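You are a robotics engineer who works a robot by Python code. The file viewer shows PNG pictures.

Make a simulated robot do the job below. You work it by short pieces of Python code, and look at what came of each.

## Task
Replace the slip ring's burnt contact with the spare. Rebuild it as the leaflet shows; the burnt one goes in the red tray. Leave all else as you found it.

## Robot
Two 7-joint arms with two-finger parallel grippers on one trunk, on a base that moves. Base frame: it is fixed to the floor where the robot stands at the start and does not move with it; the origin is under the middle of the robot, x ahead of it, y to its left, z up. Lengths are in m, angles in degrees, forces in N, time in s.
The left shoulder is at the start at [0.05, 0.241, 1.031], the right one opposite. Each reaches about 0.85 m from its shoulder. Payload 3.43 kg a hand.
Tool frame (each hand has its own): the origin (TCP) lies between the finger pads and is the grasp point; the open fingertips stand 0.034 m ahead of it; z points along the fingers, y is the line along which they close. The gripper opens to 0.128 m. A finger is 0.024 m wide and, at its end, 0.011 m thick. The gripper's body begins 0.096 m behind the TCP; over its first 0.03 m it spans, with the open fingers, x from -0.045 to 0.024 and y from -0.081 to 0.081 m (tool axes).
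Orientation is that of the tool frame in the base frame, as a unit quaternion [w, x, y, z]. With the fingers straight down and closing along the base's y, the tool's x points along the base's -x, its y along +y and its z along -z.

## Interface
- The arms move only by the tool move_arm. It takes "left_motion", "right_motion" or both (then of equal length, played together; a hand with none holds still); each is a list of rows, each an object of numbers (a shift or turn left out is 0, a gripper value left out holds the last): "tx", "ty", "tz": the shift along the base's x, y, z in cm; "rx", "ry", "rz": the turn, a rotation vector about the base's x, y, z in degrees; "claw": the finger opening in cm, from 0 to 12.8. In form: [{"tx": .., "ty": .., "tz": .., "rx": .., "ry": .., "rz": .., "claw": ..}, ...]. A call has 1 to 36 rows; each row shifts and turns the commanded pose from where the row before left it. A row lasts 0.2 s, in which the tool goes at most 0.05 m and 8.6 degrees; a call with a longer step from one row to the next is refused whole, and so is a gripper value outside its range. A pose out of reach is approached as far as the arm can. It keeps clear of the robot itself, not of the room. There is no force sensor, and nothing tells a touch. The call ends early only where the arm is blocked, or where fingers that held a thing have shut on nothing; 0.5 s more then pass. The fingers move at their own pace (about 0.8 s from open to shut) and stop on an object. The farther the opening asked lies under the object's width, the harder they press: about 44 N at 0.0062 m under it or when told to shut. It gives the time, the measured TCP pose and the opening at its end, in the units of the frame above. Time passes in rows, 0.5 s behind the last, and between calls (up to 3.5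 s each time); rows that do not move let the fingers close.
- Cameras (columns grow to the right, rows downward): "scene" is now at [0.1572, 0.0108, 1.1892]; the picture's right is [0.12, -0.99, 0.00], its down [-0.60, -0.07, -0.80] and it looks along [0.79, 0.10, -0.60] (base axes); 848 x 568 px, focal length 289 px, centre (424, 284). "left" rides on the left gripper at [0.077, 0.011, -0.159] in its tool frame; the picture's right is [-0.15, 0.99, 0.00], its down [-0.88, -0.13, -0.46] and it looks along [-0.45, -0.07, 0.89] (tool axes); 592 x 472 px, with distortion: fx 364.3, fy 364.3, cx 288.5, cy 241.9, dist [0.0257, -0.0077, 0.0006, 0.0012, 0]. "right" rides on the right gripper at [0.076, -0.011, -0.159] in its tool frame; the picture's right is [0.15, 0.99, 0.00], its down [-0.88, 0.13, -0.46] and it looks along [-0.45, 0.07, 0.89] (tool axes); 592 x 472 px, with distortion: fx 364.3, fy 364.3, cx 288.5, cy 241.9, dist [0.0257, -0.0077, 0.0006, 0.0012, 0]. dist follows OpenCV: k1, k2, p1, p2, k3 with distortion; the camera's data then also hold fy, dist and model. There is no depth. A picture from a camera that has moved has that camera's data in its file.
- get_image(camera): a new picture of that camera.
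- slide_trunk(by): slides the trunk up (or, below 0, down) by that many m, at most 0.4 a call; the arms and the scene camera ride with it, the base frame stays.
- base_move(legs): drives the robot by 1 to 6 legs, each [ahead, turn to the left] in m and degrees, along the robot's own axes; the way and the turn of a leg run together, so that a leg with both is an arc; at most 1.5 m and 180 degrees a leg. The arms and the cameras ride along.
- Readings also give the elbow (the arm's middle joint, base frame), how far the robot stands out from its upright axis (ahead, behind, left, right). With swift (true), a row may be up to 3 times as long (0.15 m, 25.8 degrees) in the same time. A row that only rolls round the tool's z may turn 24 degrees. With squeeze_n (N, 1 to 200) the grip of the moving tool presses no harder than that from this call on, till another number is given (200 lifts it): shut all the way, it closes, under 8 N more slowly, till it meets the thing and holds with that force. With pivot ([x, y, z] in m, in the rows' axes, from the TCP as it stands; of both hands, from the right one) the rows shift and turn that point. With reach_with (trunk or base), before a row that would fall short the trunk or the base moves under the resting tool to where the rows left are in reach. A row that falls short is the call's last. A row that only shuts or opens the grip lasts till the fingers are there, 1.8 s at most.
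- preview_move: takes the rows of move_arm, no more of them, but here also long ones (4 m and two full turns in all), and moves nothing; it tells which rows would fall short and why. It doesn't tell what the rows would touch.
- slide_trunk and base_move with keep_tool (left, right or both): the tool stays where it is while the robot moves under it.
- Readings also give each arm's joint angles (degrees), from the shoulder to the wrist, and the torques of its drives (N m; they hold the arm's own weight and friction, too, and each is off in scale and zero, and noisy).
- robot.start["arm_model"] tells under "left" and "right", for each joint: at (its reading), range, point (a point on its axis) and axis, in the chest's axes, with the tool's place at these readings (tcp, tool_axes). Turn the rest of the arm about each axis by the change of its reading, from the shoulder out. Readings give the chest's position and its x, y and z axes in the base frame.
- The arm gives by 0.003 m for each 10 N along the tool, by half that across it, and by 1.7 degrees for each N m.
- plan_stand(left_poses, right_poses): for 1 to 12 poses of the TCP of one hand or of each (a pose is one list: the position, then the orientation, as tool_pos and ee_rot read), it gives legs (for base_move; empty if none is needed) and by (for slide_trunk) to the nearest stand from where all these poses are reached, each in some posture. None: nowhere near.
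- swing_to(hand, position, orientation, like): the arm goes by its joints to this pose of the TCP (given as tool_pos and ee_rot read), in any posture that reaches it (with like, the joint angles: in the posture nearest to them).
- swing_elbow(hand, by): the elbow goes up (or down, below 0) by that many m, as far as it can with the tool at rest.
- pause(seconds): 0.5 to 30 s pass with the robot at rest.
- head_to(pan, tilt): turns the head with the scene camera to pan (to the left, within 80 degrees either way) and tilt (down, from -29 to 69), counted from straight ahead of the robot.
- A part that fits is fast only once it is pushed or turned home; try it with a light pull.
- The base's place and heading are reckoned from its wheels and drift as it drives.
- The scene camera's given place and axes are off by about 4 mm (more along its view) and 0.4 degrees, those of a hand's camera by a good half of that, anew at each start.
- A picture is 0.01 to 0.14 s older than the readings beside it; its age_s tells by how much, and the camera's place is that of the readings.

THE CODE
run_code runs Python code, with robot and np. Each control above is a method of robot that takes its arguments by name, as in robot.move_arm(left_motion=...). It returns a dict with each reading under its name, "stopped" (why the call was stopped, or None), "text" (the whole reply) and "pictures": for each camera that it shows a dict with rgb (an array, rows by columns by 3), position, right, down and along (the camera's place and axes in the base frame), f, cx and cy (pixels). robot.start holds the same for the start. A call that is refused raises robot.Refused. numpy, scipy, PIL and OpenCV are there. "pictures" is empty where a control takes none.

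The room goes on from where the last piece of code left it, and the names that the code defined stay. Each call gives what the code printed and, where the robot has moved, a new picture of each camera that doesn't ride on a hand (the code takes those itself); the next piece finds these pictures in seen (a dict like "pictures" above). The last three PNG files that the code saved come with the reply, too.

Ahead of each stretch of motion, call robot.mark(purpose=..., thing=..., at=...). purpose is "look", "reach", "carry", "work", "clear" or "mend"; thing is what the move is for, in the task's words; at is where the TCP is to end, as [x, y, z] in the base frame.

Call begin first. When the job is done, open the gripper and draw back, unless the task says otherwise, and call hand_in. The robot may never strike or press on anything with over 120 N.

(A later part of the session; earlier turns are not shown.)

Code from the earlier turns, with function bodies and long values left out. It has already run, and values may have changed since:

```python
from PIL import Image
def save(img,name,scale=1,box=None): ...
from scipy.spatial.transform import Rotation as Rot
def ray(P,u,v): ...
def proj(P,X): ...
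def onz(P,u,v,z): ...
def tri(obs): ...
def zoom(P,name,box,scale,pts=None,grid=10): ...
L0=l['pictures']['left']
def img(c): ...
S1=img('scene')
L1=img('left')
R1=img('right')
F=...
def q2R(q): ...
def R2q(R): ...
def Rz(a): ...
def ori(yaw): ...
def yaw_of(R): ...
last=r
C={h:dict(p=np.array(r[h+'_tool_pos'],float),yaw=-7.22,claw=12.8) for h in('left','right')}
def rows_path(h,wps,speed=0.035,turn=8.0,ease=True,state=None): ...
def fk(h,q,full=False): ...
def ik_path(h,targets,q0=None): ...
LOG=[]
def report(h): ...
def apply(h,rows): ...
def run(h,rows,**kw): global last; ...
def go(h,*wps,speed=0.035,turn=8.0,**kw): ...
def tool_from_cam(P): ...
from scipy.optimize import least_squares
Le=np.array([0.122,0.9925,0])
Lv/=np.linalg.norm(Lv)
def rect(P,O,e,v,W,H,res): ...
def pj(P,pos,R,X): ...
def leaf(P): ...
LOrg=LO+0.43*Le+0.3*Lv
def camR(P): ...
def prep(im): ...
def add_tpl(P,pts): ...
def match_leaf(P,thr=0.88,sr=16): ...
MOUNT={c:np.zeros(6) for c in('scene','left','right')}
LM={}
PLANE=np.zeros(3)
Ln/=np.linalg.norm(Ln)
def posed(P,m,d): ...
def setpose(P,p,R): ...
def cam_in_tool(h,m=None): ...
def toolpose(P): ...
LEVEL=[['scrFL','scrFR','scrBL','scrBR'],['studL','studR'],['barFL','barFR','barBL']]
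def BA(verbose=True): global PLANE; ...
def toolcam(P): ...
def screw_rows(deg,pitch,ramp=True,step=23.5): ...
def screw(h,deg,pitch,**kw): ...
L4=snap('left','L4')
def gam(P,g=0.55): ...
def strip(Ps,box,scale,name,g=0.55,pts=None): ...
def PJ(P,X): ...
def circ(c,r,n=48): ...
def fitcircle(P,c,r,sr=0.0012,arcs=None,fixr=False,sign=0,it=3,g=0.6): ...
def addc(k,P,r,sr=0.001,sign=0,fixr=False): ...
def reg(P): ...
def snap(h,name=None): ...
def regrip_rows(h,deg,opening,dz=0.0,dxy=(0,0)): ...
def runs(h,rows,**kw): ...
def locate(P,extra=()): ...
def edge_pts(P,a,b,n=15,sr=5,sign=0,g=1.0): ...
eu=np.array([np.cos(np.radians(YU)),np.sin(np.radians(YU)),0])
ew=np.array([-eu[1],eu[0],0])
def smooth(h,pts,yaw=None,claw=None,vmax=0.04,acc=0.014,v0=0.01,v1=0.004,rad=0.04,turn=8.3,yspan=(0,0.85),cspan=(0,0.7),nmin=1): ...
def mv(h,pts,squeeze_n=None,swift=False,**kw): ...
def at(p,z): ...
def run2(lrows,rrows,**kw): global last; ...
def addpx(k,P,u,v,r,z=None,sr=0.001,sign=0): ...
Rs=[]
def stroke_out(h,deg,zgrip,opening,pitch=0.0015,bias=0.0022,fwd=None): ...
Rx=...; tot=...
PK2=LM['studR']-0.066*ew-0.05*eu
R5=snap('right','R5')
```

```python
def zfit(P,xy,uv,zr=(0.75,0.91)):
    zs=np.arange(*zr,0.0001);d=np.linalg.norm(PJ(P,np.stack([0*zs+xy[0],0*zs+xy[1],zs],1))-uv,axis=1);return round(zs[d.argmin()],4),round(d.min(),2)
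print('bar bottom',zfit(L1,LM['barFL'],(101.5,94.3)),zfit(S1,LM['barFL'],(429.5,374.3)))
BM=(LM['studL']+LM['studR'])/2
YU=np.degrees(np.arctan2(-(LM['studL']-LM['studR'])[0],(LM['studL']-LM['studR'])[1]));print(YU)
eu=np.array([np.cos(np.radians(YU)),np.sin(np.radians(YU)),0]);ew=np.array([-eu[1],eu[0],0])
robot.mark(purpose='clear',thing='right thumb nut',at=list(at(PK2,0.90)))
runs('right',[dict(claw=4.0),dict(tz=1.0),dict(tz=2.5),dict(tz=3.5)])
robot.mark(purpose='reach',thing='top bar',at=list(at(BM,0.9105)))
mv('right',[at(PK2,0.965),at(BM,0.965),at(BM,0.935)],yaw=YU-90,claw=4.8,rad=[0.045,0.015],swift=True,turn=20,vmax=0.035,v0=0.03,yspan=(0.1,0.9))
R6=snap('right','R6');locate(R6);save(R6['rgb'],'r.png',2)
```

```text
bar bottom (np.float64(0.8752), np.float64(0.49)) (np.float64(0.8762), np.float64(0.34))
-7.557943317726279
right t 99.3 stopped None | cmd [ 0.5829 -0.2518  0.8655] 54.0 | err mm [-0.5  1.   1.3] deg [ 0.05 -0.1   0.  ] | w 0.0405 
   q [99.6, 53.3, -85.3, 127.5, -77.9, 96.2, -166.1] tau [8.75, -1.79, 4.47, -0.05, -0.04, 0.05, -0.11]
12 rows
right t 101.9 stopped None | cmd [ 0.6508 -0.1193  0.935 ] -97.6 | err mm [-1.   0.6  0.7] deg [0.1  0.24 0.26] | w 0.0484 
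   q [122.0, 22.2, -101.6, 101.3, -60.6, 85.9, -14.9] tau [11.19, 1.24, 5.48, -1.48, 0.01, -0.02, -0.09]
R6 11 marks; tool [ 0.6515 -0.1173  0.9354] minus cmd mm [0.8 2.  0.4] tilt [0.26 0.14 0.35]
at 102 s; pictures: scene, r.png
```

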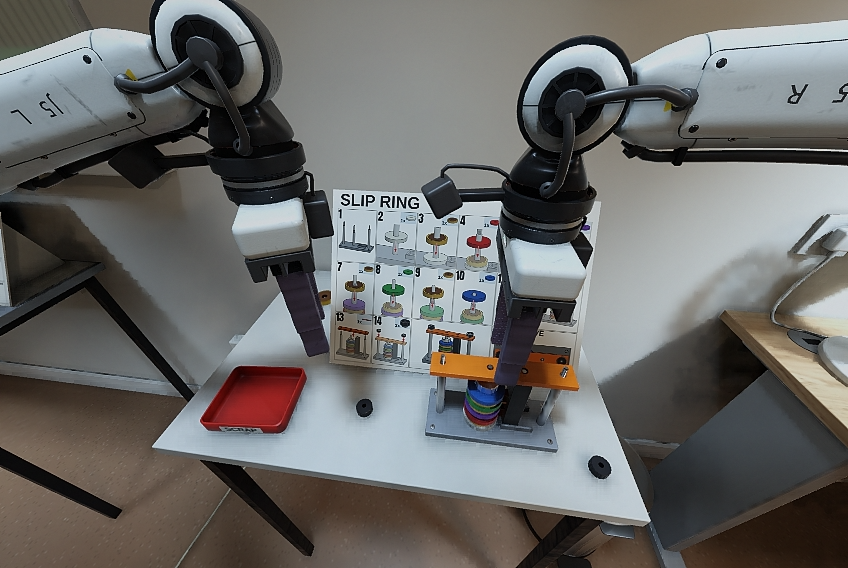

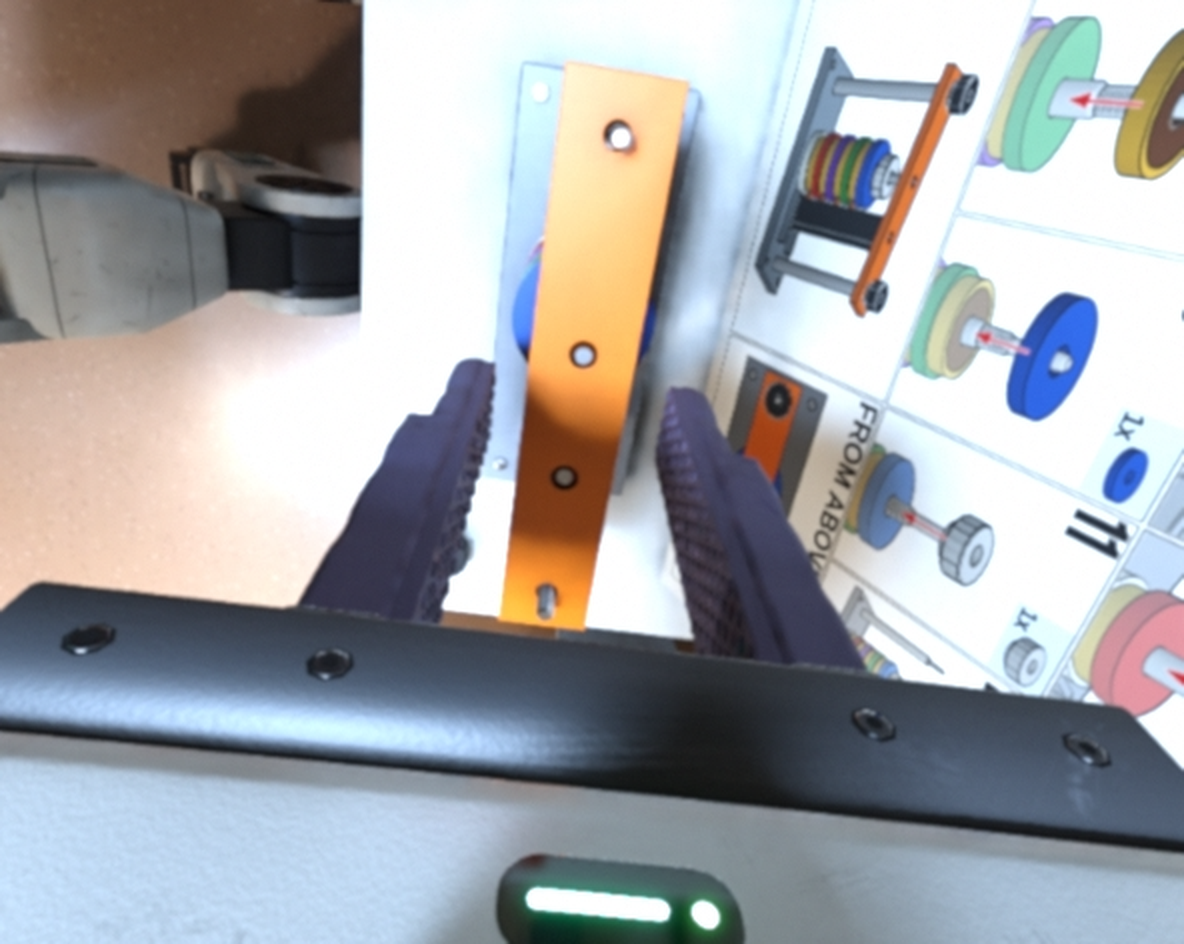

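```python
addc('shaft',R6,0.0028,sign=-1);addc('pin',R6,0.0026,sign=-1);addc('scrFL',R6,0.0034);addc('scrFR',R5,0.0034,sr=0.0015)
def strip2(items,scale,name,g=0.8,grid=5):
    ims=[]
    for P,(u,v) in items:
        u,v=int(u),int(v);zoom(gam(P,g),name,(u-14,v-14,u+14,v+14),scale,grid=grid);ims.append(np.array(Image.open(name)))
    return np.hstack(ims)
a=strip2([(R1,(175,172)),(R1,(404,201)),(Rs[0],(270,183)),(Rs[0],(313,190))],14,'a.png')
b=strip2([(L0,(173,204)),(L1,(405,170)),(L4,(263,191)),(L4,(309,184))],14,'a.png')
save(np.vstack([a,b]),'a.png')
```

```text
shaft R6 off mm [-0.07 -0.09] r 2.74 e 0.03
pin R6 off mm [ 0.14 -0.41] r 2.85 e 0.04
scrFL R6 off mm [-0.36  0.39] r 3.32 e 0.05
scrFR R5 off mm [0.24 0.34] r 2.74 e 0.09
at 102 s; pictures: a.png
```

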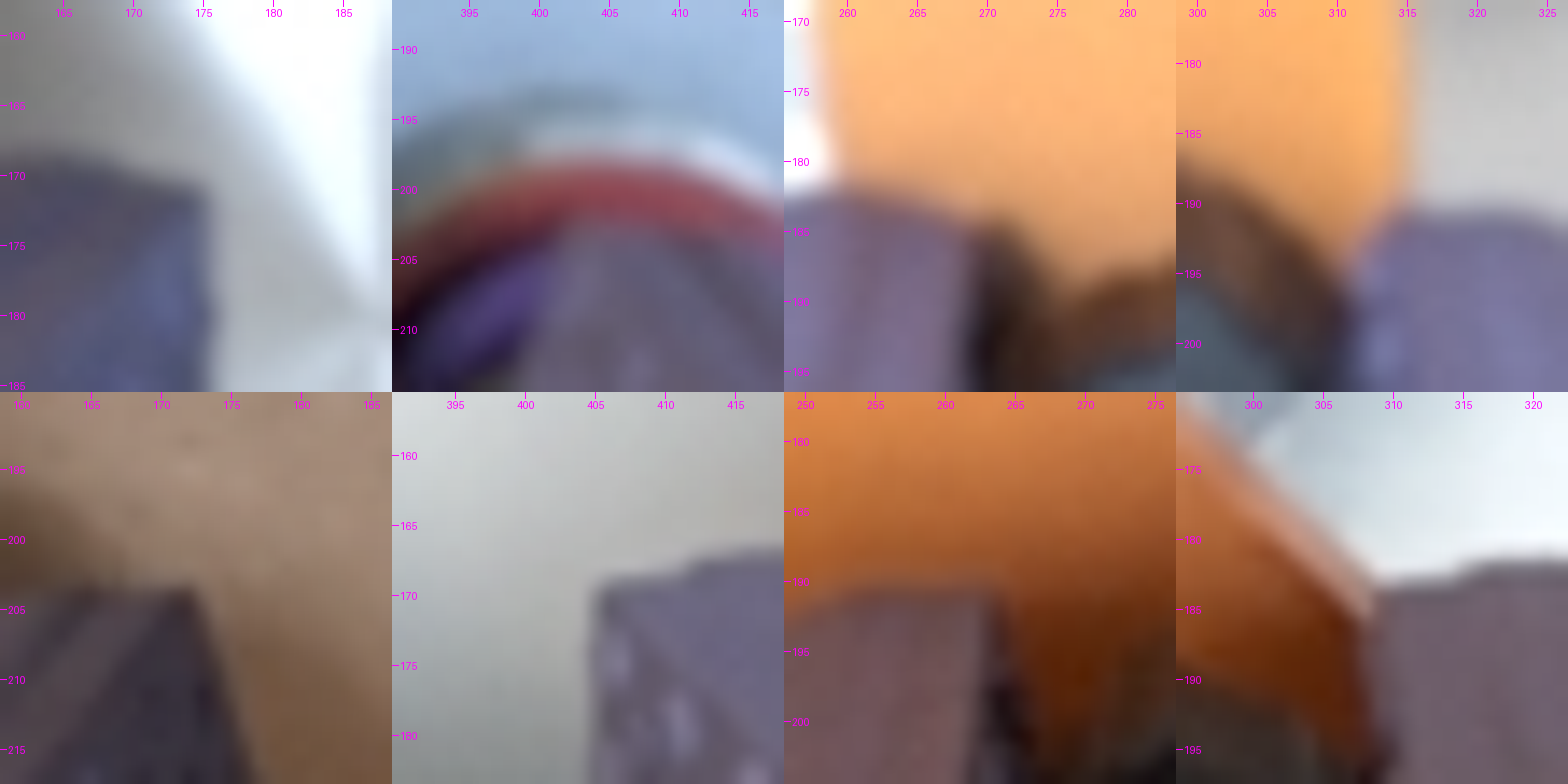

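```python
BA(False)
for h,P_,obs in(('right',R1,[((175.3,170.8),(402.3,202.3),0.1281),((250.2,181.3),(331.7,193),0.045),((269.5,184.2),(313,190.3),0.0235)]),('left',L1,[((172.3,203.5),(405,169),0.128),((244.5,193),(327.5,181.5),0.0447),((263.5,190.3),(308.3,183.7),0.0233)])):
    Q=toolcam(P_)
    for z in(0.032,0.034,0.036):
        o=[(onz(Q,*a,z),onz(Q,*b,z),w) for a,b,w in obs]
        print(h,z,'excess mm',[round((B[1]-A[1]-w)*1000,2) for A,B,w in o],'mid',[((A+B)[:2]*500).round(2) for A,B,w in o])
print(MOUNT,{k:v for k,v in LM.items() if not k.startswith('lf')})
```

```text
right 0.032 excess mm [np.float64(-1.04), np.float64(0.78), np.float64(0.93)] mid [array([12.83, -0.19]), array([12.72, -0.06]), array([12.69, -0.01])]
right 0.034 excess mm [np.float64(0.27), np.float64(1.25), np.float64(1.18)] mid [array([12.16, -0.08]), array([12.04,  0.05]), array([12.01,  0.1 ])]
right 0.036 excess mm [np.float64(1.58), np.float64(1.72), np.float64(1.43)] mid [array([11.48,  0.03]), array([11.37,  0.16]), array([11.34,  0.21])]
left 0.032 excess mm [np.float64(-1.36), np.float64(0.56), np.float64(1.16)] mid [array([13.05, -0.16]), array([12.76, -0.36]), array([12.92, -0.27])]
left 0.034 excess mm [np.float64(-0.01), np.float64(1.04), np.float64(1.42)] mid [array([12.38, -0.28]), array([12.09, -0.47]), array([12.25, -0.38])]
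left 0.036 excess mm [np.float64(1.33), np.float64(1.52), np.float64(1.68)] mid [array([11.71, -0.39]), array([11.42, -0.59]), array([11.58, -0.5 ])]
{'scene': array([-0.0028, -0.001 ,  0.0034, -0.0038,  0.0037,  0.0015]), 'left': array([-0.0006, -0.0003,  0.0031, -0.0021,  0.0006,  0.0063]), 'right': array([ 0.0007, -0.0003, -0.0029, -0.0033, -0.0041,  0.0056])} {'scrFL': array([ 0.6343, -0.0343,  0.7691]), 'scrFR': array([ 0.612 , -0.1968,  0.7692]), 'scrBL': array([ 0.6879, -0.0415,  0.7692]), 'scrBR': array([ 0.6663, -0.2049,  0.7691]), 'studL': array([ 0.6601, -0.0458,  0.8979]), 'studR': array([ 0.64  , -0.1929,  0.898 ]), 'pin': array([ 0.6463, -0.147 ,  0.8828]), 'barFL': array([ 0.6461, -0.029 ,  0.8824]), 'barFR': array([ 0.6232, -0.2064,  0.8823]), 'barBL': array([ 0.6779, -0.0331,  0.8825]), 'shaft': array([ 0.652 , -0.1053,  0.8843])}
at 102 s; pictures: none, as the robot has not moved
```

```python
import inspect
OPEN=[(R1,(175.3,170.8),(402.3,202.3)),(L1,(172.3,203.5),(405,169))]
for P_,a,b in OPEN:
    Q=toolcam(P_);A,B=onz(Q,*a,0.036),onz(Q,*b,0.036);print(P_['cam'],A,B,np.degrees((A[0]-B[0])/0.128))
def BA(verbose=True):
    global PLANE
    keys=[k for k in F if len(set(o[0]['name'] if o[0]['cam']!='scene' else 's' for o in F[k]))>=2]
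    pics=[P for P in LOG if any(o[0] is P for k in keys for o in F[k])]
    cams=['scene','left','right'];ki={k:i for i,k in enumerate(keys)}
    ob=[(np.array([ki[k] for k in keys for o in F[k] if o[0] is P]),np.array([o[1:3] for k in keys for o in F[k] if o[0] is P])) for P in pics]
    x0=np.r_[np.concatenate([MOUNT[c] for c in cams]),PLANE,np.concatenate([P.get('d',np.zeros(6)) for P in pics]),np.concatenate([LM[k] if k in LM else tri(F[k])[0] for k in keys])]
    n0=21+6*len(pics);lf=[ki[k] for k in keys if k.startswith('lf')]
    def fun(x):
        X=x[n0:].reshape(-1,3);res=[]
        for i,P in enumerate(pics):
            ci=cams.index(P['cam']);p,R=posed(P,x[6*ci:6*ci+6],x[21+6*i:27+6*i])
            res.append(((pj(P,p,R,X[ob[i][0]])-ob[i][1])/0.25).ravel())
            if ci:
                pc,Rc=cam_in_tool(P['cam'],x[6*ci:6*ci+6]);Rt=R@Rc.T
                res.append((p-Rt@pc-P['tool'][0])/0.001)
        for i,P in enumerate(pics): res.append(x[21+6*i:27+6*i]/np.r_[[0.0008]*3,[0.0016]*3])
        res.append(x[:6]/np.r_[0.0025,0.0025,0.004,[0.005]*3]);res.append(x[6:18]/np.tile(np.r_[0.0015,0.0015,0.002,[0.003]*3],2))
        Y=X[lf]-LOrg;res.append((Y@Ln-x[18]-x[19]*(Y@Le)-x[20]*(Y@Lv))/0.0001)
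        for g in LEVEL:
            z=X[[ki[k] for k in g if k in ki],2];res.append((z-z.mean())/0.0002)
        for P,a,b in OPEN:
            ci=cams.index(P['cam']);p,R=cam_in_tool(P['cam'],x[6*ci:6*ci+6]);Q=dict(P);setpose(Q,p,R)
            A=onz(Q,*a,0.0355);B=onz(Q,*b,0.0355);res.append([(A[1]+B[1])/2/0.0003,(A[0]-B[0])/0.0002])
        return np.concatenate(res)
    s=least_squares(fun,x0,loss='soft_l1',f_scale=2,x_scale=0.001,max_nfev=25);x=s.x
    for i,c in enumerate(cams):MOUNT[c]=x[6*i:6*i+6]
    PLANE=x[18:21]
    for i,P in enumerate(pics):P['d']=x[21+6*i:27+6*i]
    for P in LOG:
        if 'raw' in P:setpose(P,*posed(P,MOUNT[P['cam']],P.get('d',np.zeros(6))))
    for k in keys:LM[k]=x[n0+3*ki[k]:n0+3*ki[k]+3]
    if verbose:
        for i,c in enumerate(cams):print(c,(MOUNT[c][:3]*1000).round(1),np.degrees(MOUNT[c][3:]).round(2))
        for k in keys:
            if not k.startswith('lf'):print(k,LM[k])
BA()
for P_ in LOG:
    if P_['cam']!='scene' and 'd' in P_:
        p,R=toolpose(P_);print(P_['name'],'d',(P_['d'][:3]*1000).round(1),np.degrees(P_['d'][3:]).round(2),'vs reading',((p-P_['tool'][0])*1000).round(1),'vs cmd',((p-P_['cmd'][0])*1000).round(1),np.degrees((Rot.from_matrix(R)*ori(P_['cmd'][1]).inv()).as_rotvec()).round(2))
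def yawof(a,b): d=a-b;return np.degrees(np.arctan2(-d[0],d[1]))
print(yawof(LM['studL'],LM['studR']),yawof(LM['barFL'],LM['barFR']))
```

```text
right [ 0.0118 -0.0648  0.036 ] [0.0112 0.0649 0.036 ] 0.2550043919057483
left [ 0.0117 -0.0651  0.036 ] [0.0117 0.0643 0.036 ] -0.015433314201623
scene [-2.1 -0.9  3.1] [-0.21  0.1   0.03]
left [-0.8 -0.5  2.8] [-0.09  0.11  0.28]
right [ 0.4 -0.1 -3. ] [-0.17 -0.16  0.2 ]
scrFL [ 0.6341 -0.0344  0.7692]
scrFR [ 0.6121 -0.197   0.7693]
scrBL [ 0.6878 -0.0415  0.7692]
scrBR [ 0.6665 -0.2049  0.7692]
studL [ 0.6599 -0.0458  0.898 ]
studR [ 0.6402 -0.193   0.8981]
pin [ 0.6463 -0.1471  0.883 ]
barFL [ 0.6458 -0.0291  0.8825]
barFR [ 0.6233 -0.2065  0.8825]
barBL [ 0.6777 -0.0331  0.8827]
shaft [ 0.6519 -0.1054  0.8844]
L1 d [-0.1  0.1  0.2] [ 0.05  0.03 -0.08] vs reading [-0.5  0.2 -0.4] vs cmd [-0.5  0.2 -0.4] [0.02 0.09 0.01]
R1 d [0.3 0.  0.1] [-0.04 -0.05 -0.01] vs reading [0.5 0.2 0.4] vs cmd [0.5 0.2 0.4] [-0.12  0.07 -0.02]
L2 d [ 0.4 -1.   0.2] [0.02 0.04 0.03] vs reading [ 0.5 -0.3  0.4] vs cmd [-0.2 -0.8 -0.9] [ 0.19  0.23 -0.01]
L3 d [-0.3  0.8 -0.4] [-0.01  0.03  0.02] vs reading [-0.3  0.3  0.5] vs cmd [ 0.1  0.1 -0.1] [ 0.14 -0.09 -0.27]
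L4 d [-1.  -0.4  0.6] [ 0.03 -0.06  0.05] vs reading [0.1 0.3 1.1] vs cmd [-0.3 -0.4 -0.5] [-0.01  0.15  0.19]
L5 d [-0.5 -0.6  0.4] [-0.01 -0.01  0.01] vs reading [ 0.9  0.  -0.5] vs cmd [ 0.4 -0.2 -0.8] [ 0.07 -0.19 -0.23]
L6 d [ 0.1 -1.   0.4] [ 0.05  0.01 -0.01] vs reading [1.3 2.3 0.1] vs cmd [-0.   0.6 -2. ] [-0.17 -0.25 -0.09]
L7 d [-1.2 -0.3 -0.3] [-0.04  0.03  0.  ] vs reading [ 0.7 -0.1 -0.1] vs cmd [ 0.3  0.7 -1.6] [ 0.08 -0.27  0.05]
L8 d [-1.1 -0.3 -0.3] [-0.05  0.05  0.01] vs reading [ 0.8 -0.2 -0.3] vs cmd [ 0.4  0.6 -3.7] [ 0.09 -0.23 -0.04]
L9 d [-1.1 -0.5 -0.1] [-0.09 -0.   -0.1 ] vs reading [0.4 0.2 0.2] vs cmd [ 0.4  0.7 -2.4] [ 0.04 -0.13  0.13]
Lk1650 d [-1.1 -0.2 -0.3] [0.01 0.03 0.01] vs reading [ 1.   1.2 -0.3] vs cmd [ 0.   0.4 -1.6] [-0.04 -0.14 -0.14]
L10 d [-0.  -0.9 -1.1] [ 0.07 -0.03 -0.07] vs reading [-0.4  0.8  0. ] vs cmd [-0.6  0.5 -2.2] [-0.09 -0.16 -0.17]
L11 d [-0.8  0.  -1.5] [0.   0.04 0.04] vs reading [-0.2  0.9  0.3] vs cmd [-0.4 -0.3 -2.3] [-0.01 -0.18 -0.15]
L12 d [-1.   0.3  0.5] [-0.02  0.04  0.03] vs reading [ 0.1  0.5 -0. ] vs cmd [-0.3  0.3  2.2] [-0.01 -0.24 -0.15]
R2 d [ 0.2  0.1 -0.1] [ 0.01 -0.02 -0.11] vs reading [ 0.4 -1.1  0.6] vs cmd [ 2.  -1.2  1.7] [-0.01 -0.12 -0.21]
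L13 d [0.2 0.  0.4] [-0.03 -0.03  0.03] vs reading [0.5 0.3 0.1] vs cmd [-1.   0.6 -1.5] [-0.08  0.13 -0.06]
R3 d [ 0.5 -0.3  0.5] [-0.01  0.06  0.04] vs reading [-1.5  1.3  0.3] vs cmd [ 1.1 -0.5 -0.3] [-0.18  0.04 -0.03]
R40 d [ 1.   0.  -0.7] [-0.01 -0.   -0.09] vs reading [-0.4  0.3  0.7] vs cmd [-1.1 -0.4 -0.4] [-0.11 -0.18 -0.17]
R41 d [ 1.3  0.2 -0.8] [ 0.01 -0.04 -0.02] vs reading [0.1 0.3 0.5] vs cmd [-0.3  0.3 -0.9] [ 0.1  -0.12  0.12]
Rk656 d [-0.7 -0.5 -0.4] [-0.    0.06 -0.05] vs reading [-0.3 -1.1 -0.4] vs cmd [-0.7  0.1 -1.1] [-0.24 -0.02  0.12]
Rk984 d [ 0.9 -0.1  0.3] [-0.02 -0.06 -0.01] vs reading [-0.1 -0.9  0.5] vs cmd [-0.3  0.4 -0.3] [ 0.14 -0.11  0.03]
Rk1312 d [ 0.4  0.  -0.6] [-0.05 -0.01  0.02] vs reading [-1.  -0.1  0.3] vs cmd [-0.3  0.1 -0.8] [ 0.07 -0.14  0.15]
Rk1640 d [0.7 0.2 0.2] [-0.01 -0.06  0.01] vs reading [ 0.5 -0.1 -0.1] vs cmd [-0.8  0.4  0.6] [ 0.02 -0.01  0.13]
R5 d [-0.3  0.1 -0.1] [0.   0.02 0.01] vs reading [-0.2  0.3  0.3] vs cmd [-1.4  0.2  1.6] [-0.09 -0.04 -0.14]
R6 d [ 0.3 -0.1  0. ] [-0.01 -0.08 -0.  ] vs reading [ 0.6  0.7 -0.5] vs cmd [-0.3  1.3  0.2] [0.22 0.14 0.25]
-7.598523095844666 -7.229164627041932
at 102 s; pictures: none, as the robot has not moved
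```

```python
def locate(P,extra=()):
    match_leaf(P)
    ks=[(LM[k],o[1:3]) for k in F if k in LM for o in F[k] if o[0] is P]
    X=np.array([k[0] for k in ks]);uv=np.array([k[1] for k in ks])
    def fun(d):
        p,R=posed(P,MOUNT[P['cam']],d);res=[d/np.r_[[0.0007]*3,[0.001]*3]]
        if len(ks):res.append(((pj(P,p,R,X)-uv)/0.2).ravel())
        if P['cam']!='scene':
            pc,Rc=cam_in_tool(P['cam']);res.append((p-R@Rc.T@pc-P['tool'][0])/0.0007)
        return np.concatenate(res)
    s=least_squares(fun,np.zeros(6),loss='soft_l1',f_scale=2,x_scale=0.001);P['d']=s.x;setpose(P,*posed(P,MOUNT[P['cam']],s.x))
    if P['cam']!='scene':
        p,R=toolpose(P);print(P['name'],len(ks),'marks; tool',p,'minus cmd mm',((p-P['cmd'][0])*1000).round(1),'tilt',np.degrees((Rot.from_matrix(R)*ori(P['cmd'][1]).inv()).as_rotvec()).round(2))
        return p,R
YU=-7.6;eu=np.array([np.cos(np.radians(YU)),np.sin(np.radians(YU)),0]);ew=np.array([-eu[1],eu[0],0])
BM=(LM['studL']+LM['studR'])/2
mv('right',[[0.6504,-0.1203,0.9118]],claw=4.2,vmax=0.012)
runs('right',[dict(claw=0)],squeeze_n=40)
R7=snap('right','R7');addc('shaft',R7,0.0028,sign=-1);addc('pin',R7,0.0026,sign=-1);p,R=locate(R7);print(R.T@(BM-p));save(R7['rgb'],'r.png',2)
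S6=snap('scene','S6');zoom(S6,'b.png',(420,330,590,410),7)
```

```text
3 rows
right t 103.0 stopped None | cmd [ 0.6504 -0.1203  0.9118] -97.6 | err mm [-0.2  1.6  0.7] deg [0.1  0.24 0.26] | w 0.0422 
   q [119.9, 22.6, -102.9, 103.4, -63.1, 83.5, -13.8] tau [11.61, 1.37, 5.52, -1.21, 0.08, 0.07, -0.1]
right t 104.1 stopped None | cmd [ 0.6504 -0.1203  0.9118] -97.6 | err mm [-0.2  1.5  0.8] deg [0.1  0.24 0.26] | w 0.0311 
   q [120.0, 22.6, -102.9, 103.4, -63.1, 83.5, -13.8] tau [11.54, 0.67, 5.1, -1.48, 0.02, 0.01, -0.1]
shaft R7 off mm [-0.49 -0.46] r 2.75 e 0.03
pin R7 off mm [-0.31 -0.55] r 2.91 e 0.03
R7 13 marks; tool [ 0.6499 -0.119   0.9125] minus cmd mm [-0.5  1.3  0.7] tilt [0.18 0.29 0.21]
[-0.0004  0.0003  0.0144]
at 104 s; pictures: scene, r.png, b.png
```

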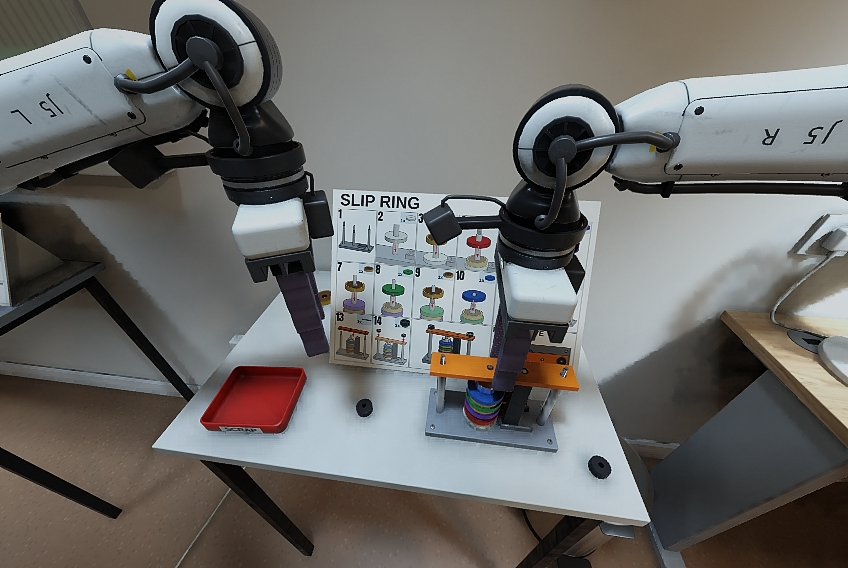

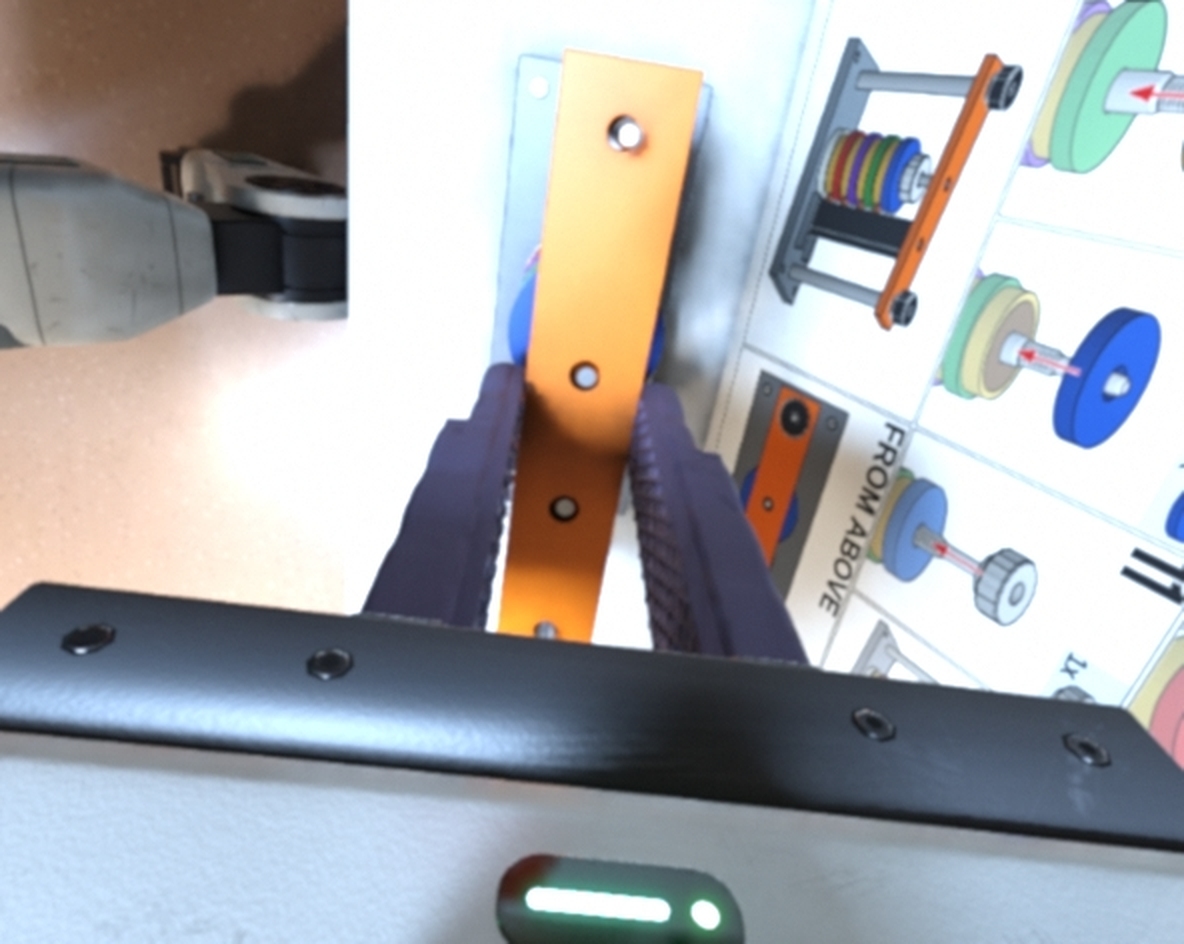

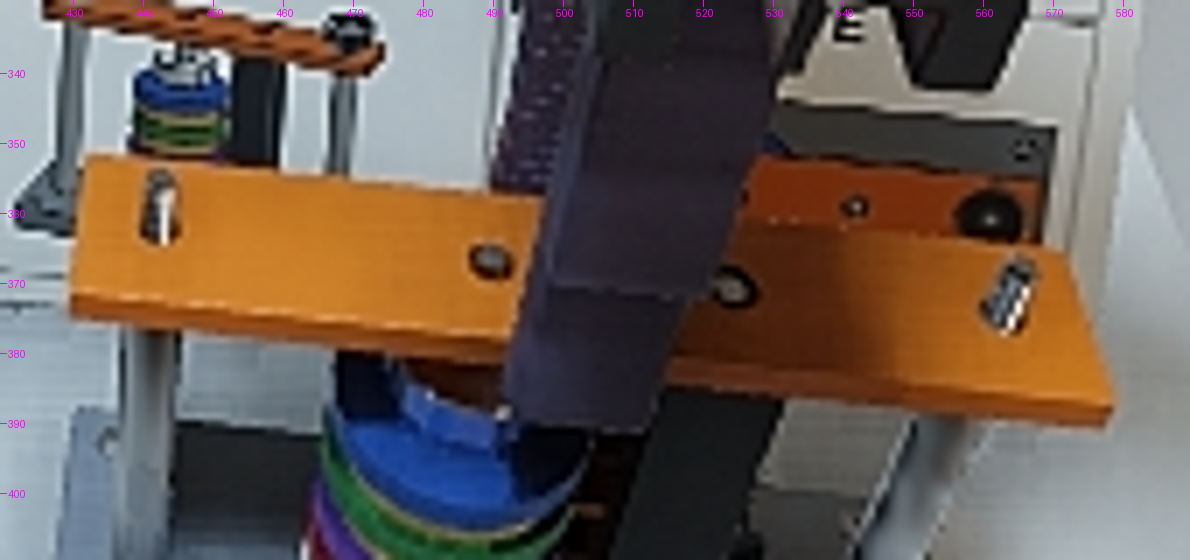

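```python
PB=BM-0.074*eu+0.0*ew
robot.mark(purpose='carry',thing='top bar',at=list(at(PB,0.796)))
runs('right',[dict(tz=0.2),dict(tz=0.3),dict(tz=0.4),dict(tz=0.5),dict(tz=0.6),dict(tz=0.6),dict(tz=0.5)])
R8=snap('right','R8');p,R=locate(R8);save(R8['rgb'],'r.png',2)
S7=snap('scene','S7');zoom(S7,'b.png',(420,310,590,440),7)
```

```text
right t 105.8 stopped None | cmd [ 0.6504 -0.1203  0.9428] -97.6 | err mm [-2.1  1.1  0.5] deg [0.1  0.24 0.26] | w 0.0311 
   q [122.2, 22.5, -100.5, 100.9, -60.3, 87.2, -15.0] tau [11.41, 1.06, 4.99, -1.46, 0.07, 0.14, -0.07]
R8 14 marks; tool [ 0.6496 -0.119   0.9438] minus cmd mm [-0.8  1.3  1. ] tilt [0.2  0.21 0.21]
at 106 s; pictures: scene, r.png, b.png
```

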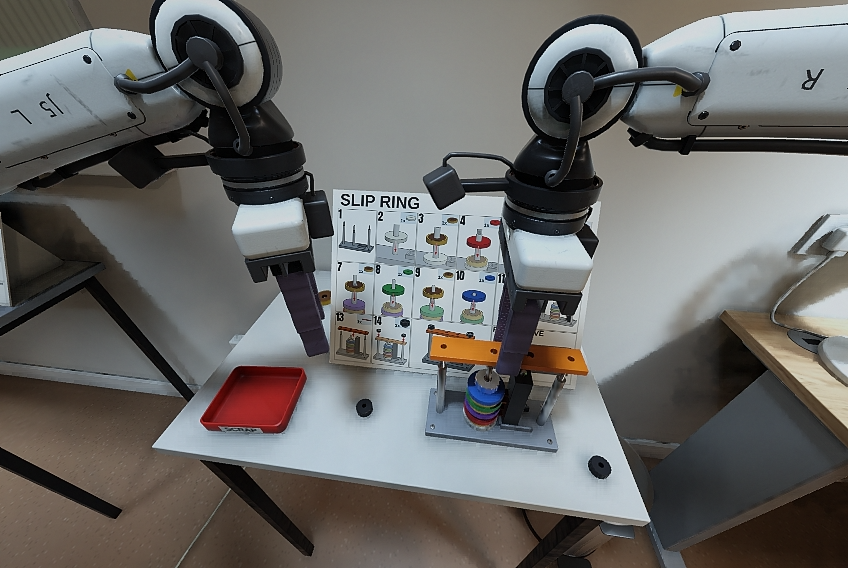

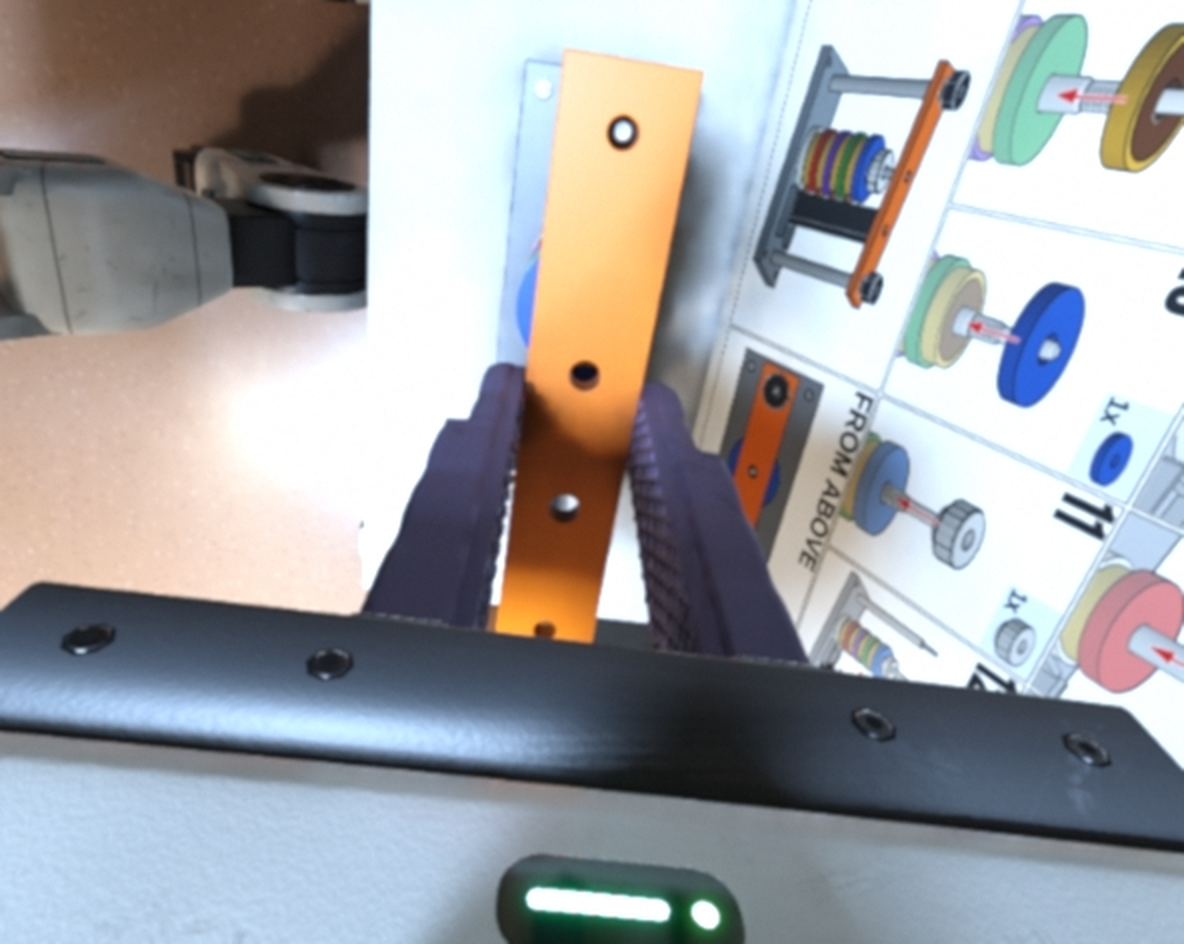

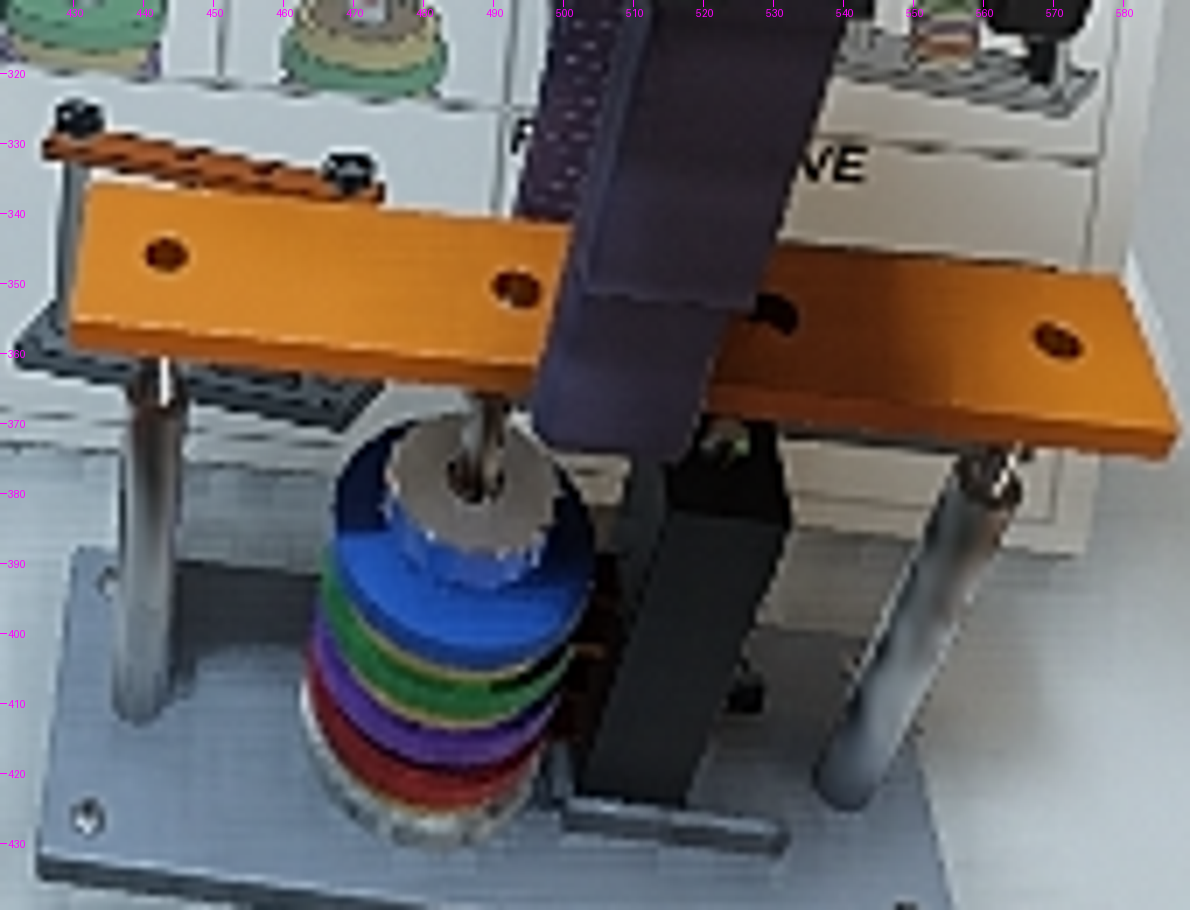

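```python
mv('right',[at(PB,0.946),at(PB,0.7937)],rad=0.03,v1=0.003)
R9=snap('right','R9');p,R=locate(R9);save(R9['rgb'],'r.png',2)
```

```text
11 rows
right t 108.3 stopped None | cmd [ 0.5767 -0.1096  0.7937] -97.6 | err mm [ 1.2 -0.6 -0.7] deg [0.1  0.24 0.26] | w 0.0311 
   q [113.1, 20.9, -112.1, 122.3, -77.7, 67.7, 4.7] tau [10.82, 0.47, 4.66, -0.05, -0.02, -0.05, -0.1]
R9 0 marks; tool [ 0.577  -0.1093  0.794 ] minus cmd mm [0.4 0.3 0.3] tilt [0.13 0.26 0.12]
at 108 s; pictures: scene, r.png
```

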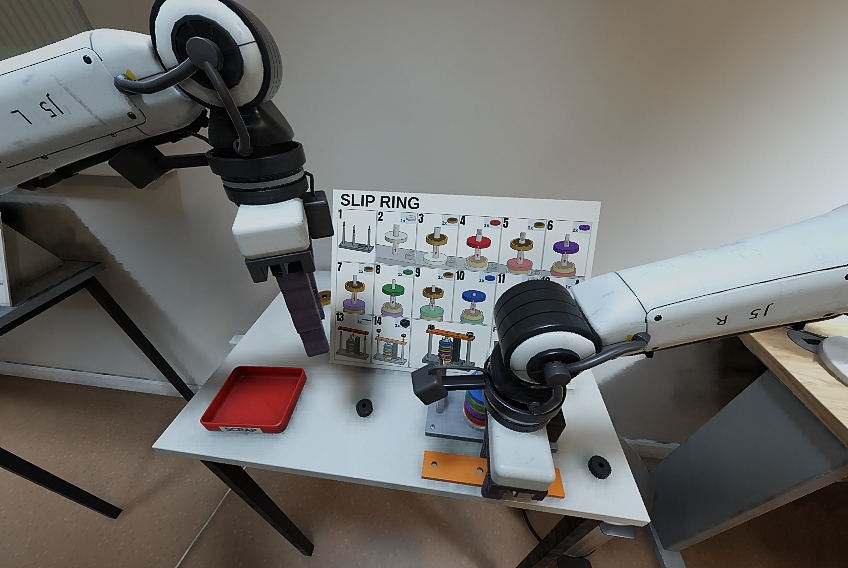

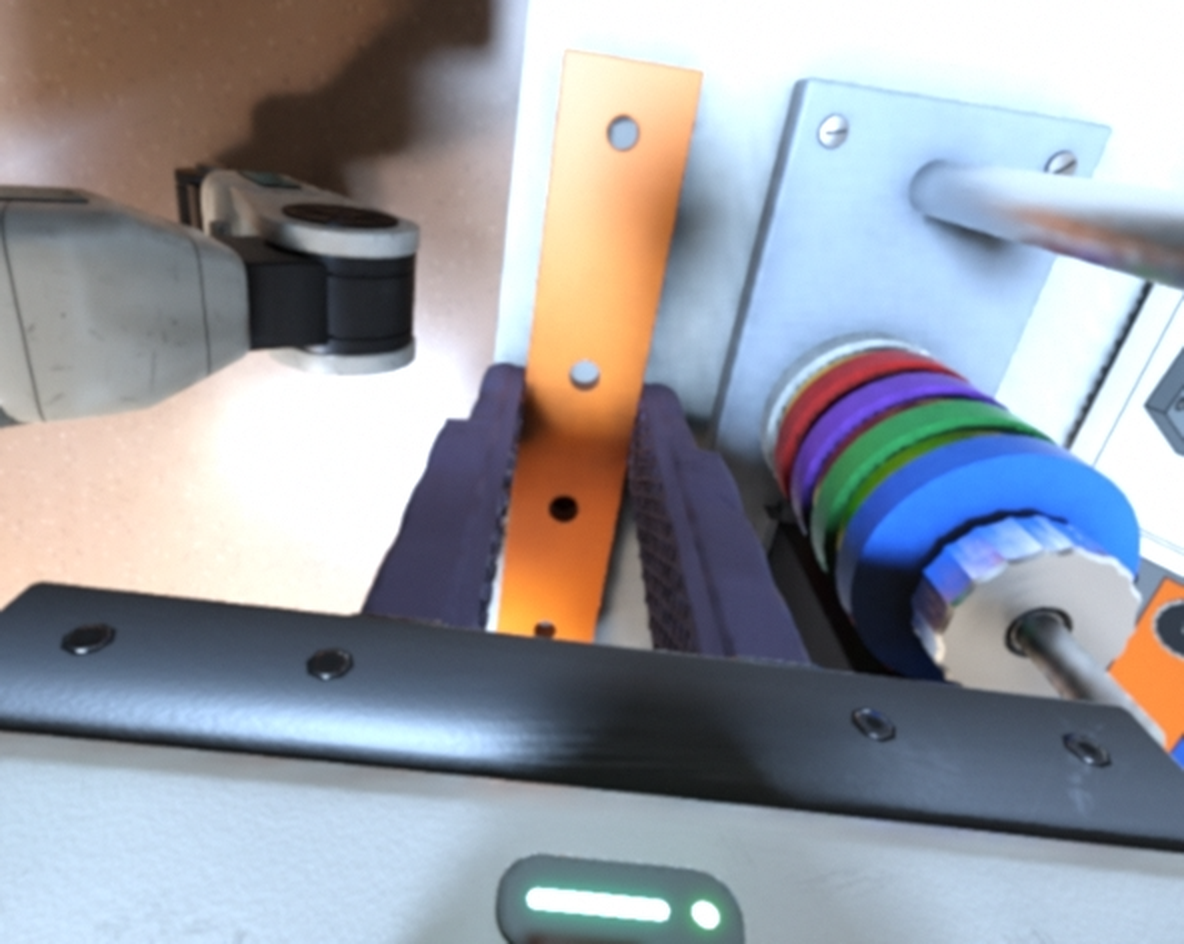

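```python
addc('scrFL',R9,0.0033,sr=0.0015);locate(R9)
runs('right',[dict(tz=-0.15)])
R10=snap('right','R10');addc('scrFL',R10,0.0033,sr=0.0015);locate(R10)
SH=LM['shaft'].copy()
zoom(gam(R9,0.8),'a.png',(370,155,592,380),5)
zoom(gam(S7,0.7),'b.png',(455,360,545,440),13,grid=5)
```

```text
scrFL R9 off mm [ 0.75 -1.08] r 3.23 e 0.1
R9 1 marks; tool [ 0.5764 -0.1082  0.7937] minus cmd mm [-0.3  1.4  0. ] tilt [0.14 0.27 0.13]
right t 108.7 stopped None | cmd [ 0.5767 -0.1096  0.7922] -97.6 | err mm [ 1.1 -0.6  0.7] deg [ 0.16 -0.01  0.18] | w 0.0311 
   q [113.2, 20.9, -112.2, 122.4, -77.9, 67.6, 5.0] tau [9.5, -0.48, 3.78, 0.65, 0.32, -0.13, -0.1]
scrFL R10 off mm [-0.35 -0.4 ] r 3.21 e 0.1
R10 1 marks; tool [ 0.5766 -0.1085  0.7932] minus cmd mm [-0.1  1.1  1. ] tilt [0.15 0.02 0.21]
at 109 s; pictures: scene, a.png, b.png
```

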